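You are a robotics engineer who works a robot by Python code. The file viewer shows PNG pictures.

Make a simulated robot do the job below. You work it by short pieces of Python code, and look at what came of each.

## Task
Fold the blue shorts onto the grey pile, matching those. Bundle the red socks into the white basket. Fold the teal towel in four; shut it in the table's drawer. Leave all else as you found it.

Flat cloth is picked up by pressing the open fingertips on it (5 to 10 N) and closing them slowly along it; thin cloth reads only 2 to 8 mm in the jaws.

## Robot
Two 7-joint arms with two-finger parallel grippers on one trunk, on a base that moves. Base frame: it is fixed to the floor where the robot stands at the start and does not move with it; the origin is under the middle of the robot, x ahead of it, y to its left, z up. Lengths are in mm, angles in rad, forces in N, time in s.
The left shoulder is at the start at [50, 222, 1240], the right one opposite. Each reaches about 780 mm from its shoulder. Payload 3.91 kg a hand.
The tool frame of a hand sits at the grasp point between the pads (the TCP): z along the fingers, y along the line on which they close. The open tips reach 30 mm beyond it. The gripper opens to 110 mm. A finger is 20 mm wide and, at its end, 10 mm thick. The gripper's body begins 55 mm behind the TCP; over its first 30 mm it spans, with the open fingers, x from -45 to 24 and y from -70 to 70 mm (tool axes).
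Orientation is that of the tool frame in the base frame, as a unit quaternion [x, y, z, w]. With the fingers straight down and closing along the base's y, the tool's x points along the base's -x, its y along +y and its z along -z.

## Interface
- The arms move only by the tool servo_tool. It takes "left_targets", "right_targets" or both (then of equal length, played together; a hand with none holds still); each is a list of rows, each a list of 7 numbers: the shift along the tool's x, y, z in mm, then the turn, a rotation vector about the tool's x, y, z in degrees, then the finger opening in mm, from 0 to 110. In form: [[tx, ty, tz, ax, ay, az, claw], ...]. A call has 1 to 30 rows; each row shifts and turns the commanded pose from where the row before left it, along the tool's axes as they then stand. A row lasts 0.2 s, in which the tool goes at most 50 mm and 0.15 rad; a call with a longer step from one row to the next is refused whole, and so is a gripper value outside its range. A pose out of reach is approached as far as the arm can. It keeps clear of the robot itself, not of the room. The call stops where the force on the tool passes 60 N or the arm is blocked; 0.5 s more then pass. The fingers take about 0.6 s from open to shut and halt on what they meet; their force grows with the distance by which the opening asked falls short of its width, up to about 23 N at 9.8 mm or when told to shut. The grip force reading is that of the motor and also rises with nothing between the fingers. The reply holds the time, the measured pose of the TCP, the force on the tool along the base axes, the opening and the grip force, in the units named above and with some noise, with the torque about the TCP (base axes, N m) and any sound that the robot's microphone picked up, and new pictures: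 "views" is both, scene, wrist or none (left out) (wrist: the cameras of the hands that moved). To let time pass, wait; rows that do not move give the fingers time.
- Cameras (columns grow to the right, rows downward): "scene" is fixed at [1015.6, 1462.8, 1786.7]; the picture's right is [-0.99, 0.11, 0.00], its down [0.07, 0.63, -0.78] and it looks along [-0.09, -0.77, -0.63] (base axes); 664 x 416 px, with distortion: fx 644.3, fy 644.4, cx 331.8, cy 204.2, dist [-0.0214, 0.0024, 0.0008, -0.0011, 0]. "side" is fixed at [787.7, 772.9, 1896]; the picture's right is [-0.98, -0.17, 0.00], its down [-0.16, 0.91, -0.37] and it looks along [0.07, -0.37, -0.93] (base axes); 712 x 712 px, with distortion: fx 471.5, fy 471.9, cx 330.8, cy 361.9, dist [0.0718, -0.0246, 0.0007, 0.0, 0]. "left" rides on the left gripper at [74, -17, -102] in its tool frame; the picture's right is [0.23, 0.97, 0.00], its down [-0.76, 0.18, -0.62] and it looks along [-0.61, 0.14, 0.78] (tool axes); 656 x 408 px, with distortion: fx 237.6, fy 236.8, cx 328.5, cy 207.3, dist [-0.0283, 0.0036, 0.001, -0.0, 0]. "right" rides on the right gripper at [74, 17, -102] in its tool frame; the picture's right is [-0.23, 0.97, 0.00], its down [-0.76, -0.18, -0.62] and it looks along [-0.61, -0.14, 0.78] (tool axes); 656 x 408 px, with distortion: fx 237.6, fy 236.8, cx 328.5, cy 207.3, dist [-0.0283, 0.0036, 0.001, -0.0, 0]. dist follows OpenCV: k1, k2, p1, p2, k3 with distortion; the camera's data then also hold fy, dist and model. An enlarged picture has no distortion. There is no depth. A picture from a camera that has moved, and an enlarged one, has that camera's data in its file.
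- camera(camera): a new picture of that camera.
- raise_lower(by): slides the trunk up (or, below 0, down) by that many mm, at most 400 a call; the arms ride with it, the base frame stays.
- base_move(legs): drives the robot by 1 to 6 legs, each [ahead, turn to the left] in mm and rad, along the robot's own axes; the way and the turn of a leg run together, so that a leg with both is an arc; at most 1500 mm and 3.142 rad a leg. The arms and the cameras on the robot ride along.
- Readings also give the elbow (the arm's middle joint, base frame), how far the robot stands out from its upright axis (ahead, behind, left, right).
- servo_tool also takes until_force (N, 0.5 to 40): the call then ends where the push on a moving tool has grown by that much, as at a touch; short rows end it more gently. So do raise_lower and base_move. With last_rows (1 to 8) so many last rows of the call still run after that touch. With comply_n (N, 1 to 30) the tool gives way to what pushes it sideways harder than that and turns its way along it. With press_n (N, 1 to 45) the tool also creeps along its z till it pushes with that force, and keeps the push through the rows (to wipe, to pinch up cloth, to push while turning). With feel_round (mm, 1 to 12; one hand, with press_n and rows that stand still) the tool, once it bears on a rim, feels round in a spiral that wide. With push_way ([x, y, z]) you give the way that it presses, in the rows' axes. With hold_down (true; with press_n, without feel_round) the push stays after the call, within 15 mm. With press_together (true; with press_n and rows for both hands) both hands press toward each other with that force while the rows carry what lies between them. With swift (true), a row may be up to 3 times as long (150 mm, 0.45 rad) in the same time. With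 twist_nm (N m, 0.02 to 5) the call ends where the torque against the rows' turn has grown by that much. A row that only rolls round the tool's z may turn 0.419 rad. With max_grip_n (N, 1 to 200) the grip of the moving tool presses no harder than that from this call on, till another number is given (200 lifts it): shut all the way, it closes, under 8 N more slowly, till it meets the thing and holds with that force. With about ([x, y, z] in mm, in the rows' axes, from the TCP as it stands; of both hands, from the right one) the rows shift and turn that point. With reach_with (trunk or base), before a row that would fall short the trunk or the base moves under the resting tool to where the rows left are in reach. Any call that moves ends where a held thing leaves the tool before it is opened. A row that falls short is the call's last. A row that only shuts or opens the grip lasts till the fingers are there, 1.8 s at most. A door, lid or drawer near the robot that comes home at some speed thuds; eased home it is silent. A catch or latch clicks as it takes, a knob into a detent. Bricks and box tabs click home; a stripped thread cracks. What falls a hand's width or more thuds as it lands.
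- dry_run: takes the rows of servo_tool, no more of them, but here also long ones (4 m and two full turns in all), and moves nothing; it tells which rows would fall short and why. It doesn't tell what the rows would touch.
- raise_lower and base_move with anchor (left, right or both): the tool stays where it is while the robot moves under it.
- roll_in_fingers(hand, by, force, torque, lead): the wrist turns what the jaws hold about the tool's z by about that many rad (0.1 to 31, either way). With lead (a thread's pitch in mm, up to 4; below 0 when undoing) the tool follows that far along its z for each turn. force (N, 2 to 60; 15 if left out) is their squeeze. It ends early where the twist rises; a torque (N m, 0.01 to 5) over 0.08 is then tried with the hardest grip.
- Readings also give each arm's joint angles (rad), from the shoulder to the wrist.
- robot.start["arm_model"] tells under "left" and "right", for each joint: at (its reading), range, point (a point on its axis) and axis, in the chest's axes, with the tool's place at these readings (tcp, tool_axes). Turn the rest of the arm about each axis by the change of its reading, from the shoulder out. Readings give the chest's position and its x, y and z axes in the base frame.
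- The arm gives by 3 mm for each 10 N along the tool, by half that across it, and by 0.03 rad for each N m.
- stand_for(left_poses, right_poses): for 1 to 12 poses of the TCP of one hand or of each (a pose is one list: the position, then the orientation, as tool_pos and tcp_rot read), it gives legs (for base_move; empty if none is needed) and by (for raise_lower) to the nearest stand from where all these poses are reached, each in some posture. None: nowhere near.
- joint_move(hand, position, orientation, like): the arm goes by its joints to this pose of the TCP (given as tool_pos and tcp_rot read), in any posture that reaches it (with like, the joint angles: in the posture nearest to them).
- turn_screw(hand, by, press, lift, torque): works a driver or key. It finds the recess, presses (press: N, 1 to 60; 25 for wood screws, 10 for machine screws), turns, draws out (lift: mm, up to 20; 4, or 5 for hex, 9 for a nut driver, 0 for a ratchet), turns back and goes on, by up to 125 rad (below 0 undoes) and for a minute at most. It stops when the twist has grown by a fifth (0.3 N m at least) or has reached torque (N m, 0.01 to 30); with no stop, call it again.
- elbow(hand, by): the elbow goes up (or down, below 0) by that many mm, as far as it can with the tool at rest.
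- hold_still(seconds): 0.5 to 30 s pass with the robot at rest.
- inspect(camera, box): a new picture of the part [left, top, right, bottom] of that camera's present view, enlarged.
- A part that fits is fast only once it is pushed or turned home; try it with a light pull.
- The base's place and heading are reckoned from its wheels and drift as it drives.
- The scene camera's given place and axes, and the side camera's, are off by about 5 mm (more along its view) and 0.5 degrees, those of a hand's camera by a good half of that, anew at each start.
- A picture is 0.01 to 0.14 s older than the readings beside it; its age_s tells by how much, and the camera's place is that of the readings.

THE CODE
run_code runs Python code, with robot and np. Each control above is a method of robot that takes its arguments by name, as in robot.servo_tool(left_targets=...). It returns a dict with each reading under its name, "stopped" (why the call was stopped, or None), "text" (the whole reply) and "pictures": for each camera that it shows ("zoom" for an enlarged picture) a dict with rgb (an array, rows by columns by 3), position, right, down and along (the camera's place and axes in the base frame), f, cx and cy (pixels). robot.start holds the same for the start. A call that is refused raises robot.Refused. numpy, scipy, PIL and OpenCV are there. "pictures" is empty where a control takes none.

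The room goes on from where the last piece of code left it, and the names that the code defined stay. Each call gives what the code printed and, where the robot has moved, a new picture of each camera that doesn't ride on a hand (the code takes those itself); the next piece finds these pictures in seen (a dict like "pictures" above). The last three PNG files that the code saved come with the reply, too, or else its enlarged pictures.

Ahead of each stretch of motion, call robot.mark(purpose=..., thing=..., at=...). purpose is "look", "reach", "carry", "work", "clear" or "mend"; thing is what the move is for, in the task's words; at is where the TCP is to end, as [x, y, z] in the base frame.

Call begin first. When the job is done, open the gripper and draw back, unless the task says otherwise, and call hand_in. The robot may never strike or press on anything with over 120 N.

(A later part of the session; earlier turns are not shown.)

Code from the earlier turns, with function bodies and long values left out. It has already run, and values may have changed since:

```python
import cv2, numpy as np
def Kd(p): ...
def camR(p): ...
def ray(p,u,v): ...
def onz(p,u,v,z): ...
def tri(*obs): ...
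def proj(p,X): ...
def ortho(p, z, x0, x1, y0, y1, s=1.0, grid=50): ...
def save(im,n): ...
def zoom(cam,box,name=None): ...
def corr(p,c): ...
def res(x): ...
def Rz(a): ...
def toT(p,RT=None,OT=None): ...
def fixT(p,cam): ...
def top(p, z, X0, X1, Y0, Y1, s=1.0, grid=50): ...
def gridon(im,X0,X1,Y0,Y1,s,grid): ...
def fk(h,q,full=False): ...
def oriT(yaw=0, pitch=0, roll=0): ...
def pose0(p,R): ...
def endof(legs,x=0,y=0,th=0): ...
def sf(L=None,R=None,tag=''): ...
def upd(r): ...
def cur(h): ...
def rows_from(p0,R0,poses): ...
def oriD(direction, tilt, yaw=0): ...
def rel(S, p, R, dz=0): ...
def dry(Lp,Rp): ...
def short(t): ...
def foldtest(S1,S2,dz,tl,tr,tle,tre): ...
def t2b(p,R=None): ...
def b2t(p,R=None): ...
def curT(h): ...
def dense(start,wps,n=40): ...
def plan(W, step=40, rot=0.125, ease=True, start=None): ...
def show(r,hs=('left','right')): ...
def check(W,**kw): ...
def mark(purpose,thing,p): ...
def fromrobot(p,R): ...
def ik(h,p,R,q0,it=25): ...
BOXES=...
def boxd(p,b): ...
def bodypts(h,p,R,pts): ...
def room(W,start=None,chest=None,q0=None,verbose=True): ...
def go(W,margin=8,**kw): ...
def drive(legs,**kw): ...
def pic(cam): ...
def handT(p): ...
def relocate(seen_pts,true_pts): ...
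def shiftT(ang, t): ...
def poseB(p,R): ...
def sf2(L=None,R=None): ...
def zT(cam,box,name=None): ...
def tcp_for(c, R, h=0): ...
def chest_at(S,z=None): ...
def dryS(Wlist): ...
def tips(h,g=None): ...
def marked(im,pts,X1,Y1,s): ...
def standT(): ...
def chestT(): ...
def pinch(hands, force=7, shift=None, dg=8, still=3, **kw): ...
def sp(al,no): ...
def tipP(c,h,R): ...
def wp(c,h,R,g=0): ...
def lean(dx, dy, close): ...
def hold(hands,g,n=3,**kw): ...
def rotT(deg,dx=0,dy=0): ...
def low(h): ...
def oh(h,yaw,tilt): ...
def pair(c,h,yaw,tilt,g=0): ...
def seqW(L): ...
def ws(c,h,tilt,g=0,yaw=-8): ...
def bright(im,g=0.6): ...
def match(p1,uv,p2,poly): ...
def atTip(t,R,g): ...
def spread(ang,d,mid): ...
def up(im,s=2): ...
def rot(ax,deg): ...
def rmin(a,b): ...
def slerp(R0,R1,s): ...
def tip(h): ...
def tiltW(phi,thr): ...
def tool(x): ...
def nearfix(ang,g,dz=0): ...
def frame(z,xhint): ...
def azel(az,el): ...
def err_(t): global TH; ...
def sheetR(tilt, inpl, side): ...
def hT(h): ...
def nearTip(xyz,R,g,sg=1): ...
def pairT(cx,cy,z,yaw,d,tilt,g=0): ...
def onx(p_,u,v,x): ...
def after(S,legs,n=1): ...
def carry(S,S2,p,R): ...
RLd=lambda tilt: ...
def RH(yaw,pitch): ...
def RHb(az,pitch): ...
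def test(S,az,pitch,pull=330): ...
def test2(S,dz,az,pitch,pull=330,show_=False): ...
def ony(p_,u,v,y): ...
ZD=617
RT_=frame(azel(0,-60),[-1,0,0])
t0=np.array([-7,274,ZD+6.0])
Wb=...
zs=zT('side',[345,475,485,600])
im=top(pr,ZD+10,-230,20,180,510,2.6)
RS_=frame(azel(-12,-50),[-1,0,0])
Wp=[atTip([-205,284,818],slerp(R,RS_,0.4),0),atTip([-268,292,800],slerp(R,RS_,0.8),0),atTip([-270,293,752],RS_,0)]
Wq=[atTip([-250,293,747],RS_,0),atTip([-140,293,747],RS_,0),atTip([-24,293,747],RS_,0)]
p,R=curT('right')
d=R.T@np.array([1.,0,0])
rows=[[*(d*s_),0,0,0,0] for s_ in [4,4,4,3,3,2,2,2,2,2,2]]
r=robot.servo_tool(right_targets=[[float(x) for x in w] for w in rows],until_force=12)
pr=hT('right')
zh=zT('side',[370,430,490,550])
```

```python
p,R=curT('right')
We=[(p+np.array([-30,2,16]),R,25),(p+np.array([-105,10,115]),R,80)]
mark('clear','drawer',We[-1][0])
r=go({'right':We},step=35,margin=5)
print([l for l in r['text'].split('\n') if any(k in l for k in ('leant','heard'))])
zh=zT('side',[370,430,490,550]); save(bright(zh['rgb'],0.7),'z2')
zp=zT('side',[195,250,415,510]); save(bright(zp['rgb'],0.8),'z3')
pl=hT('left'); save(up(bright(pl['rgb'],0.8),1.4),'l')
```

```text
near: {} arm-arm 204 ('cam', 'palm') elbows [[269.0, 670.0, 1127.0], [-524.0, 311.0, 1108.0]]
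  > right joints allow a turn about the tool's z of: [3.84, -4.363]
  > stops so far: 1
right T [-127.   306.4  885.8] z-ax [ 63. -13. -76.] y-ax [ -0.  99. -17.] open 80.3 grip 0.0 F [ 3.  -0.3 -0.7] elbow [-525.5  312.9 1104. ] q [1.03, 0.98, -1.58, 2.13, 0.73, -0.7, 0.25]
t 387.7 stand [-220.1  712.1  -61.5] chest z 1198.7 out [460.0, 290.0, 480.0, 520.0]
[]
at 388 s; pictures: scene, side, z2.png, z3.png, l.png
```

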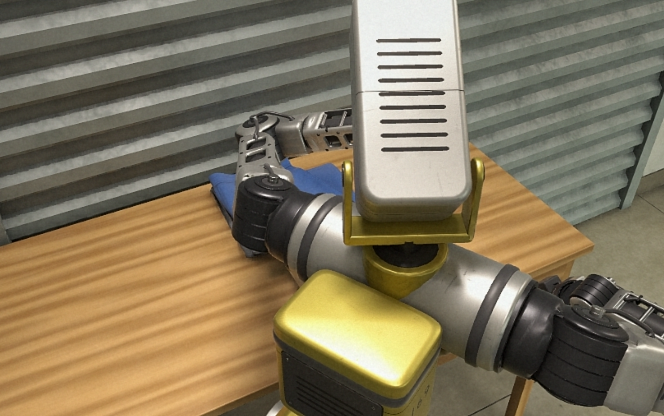

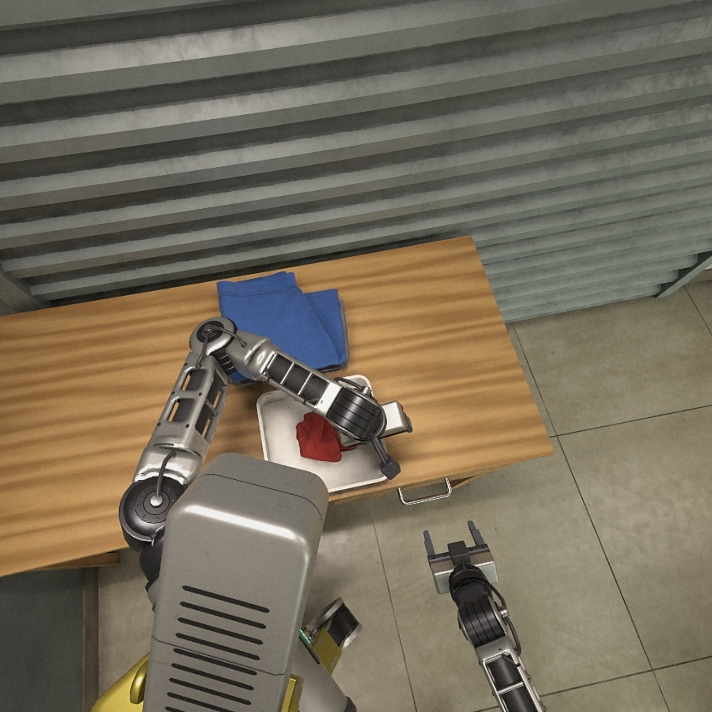

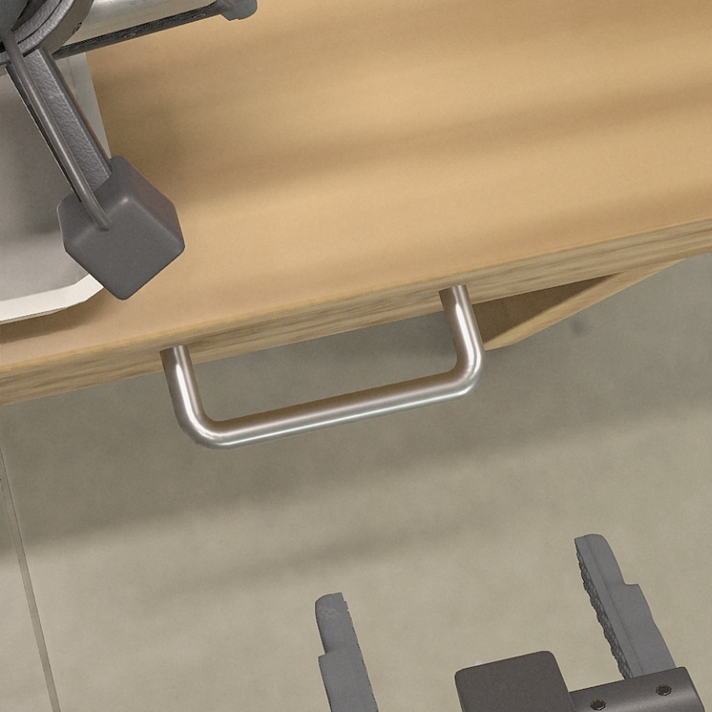

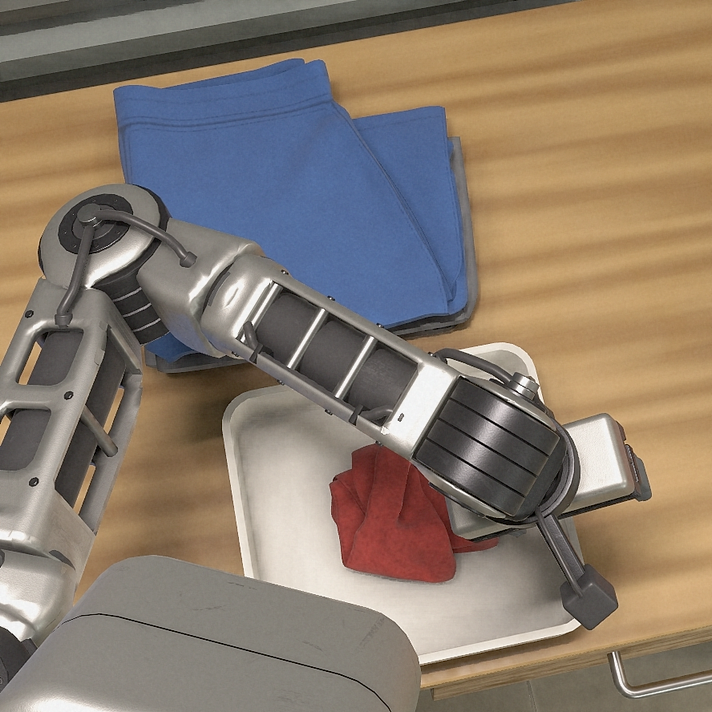

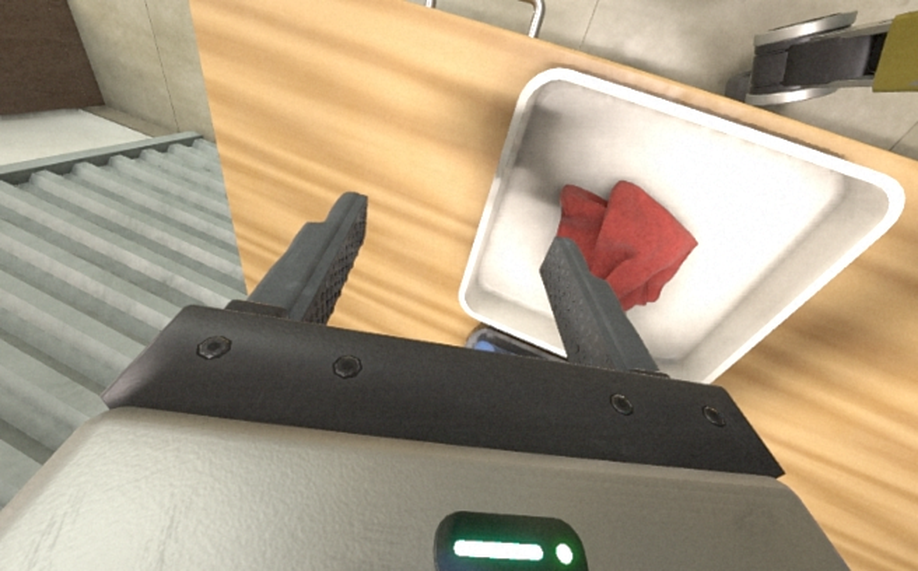

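Request:
hand_in()

```text
Handed in.
```

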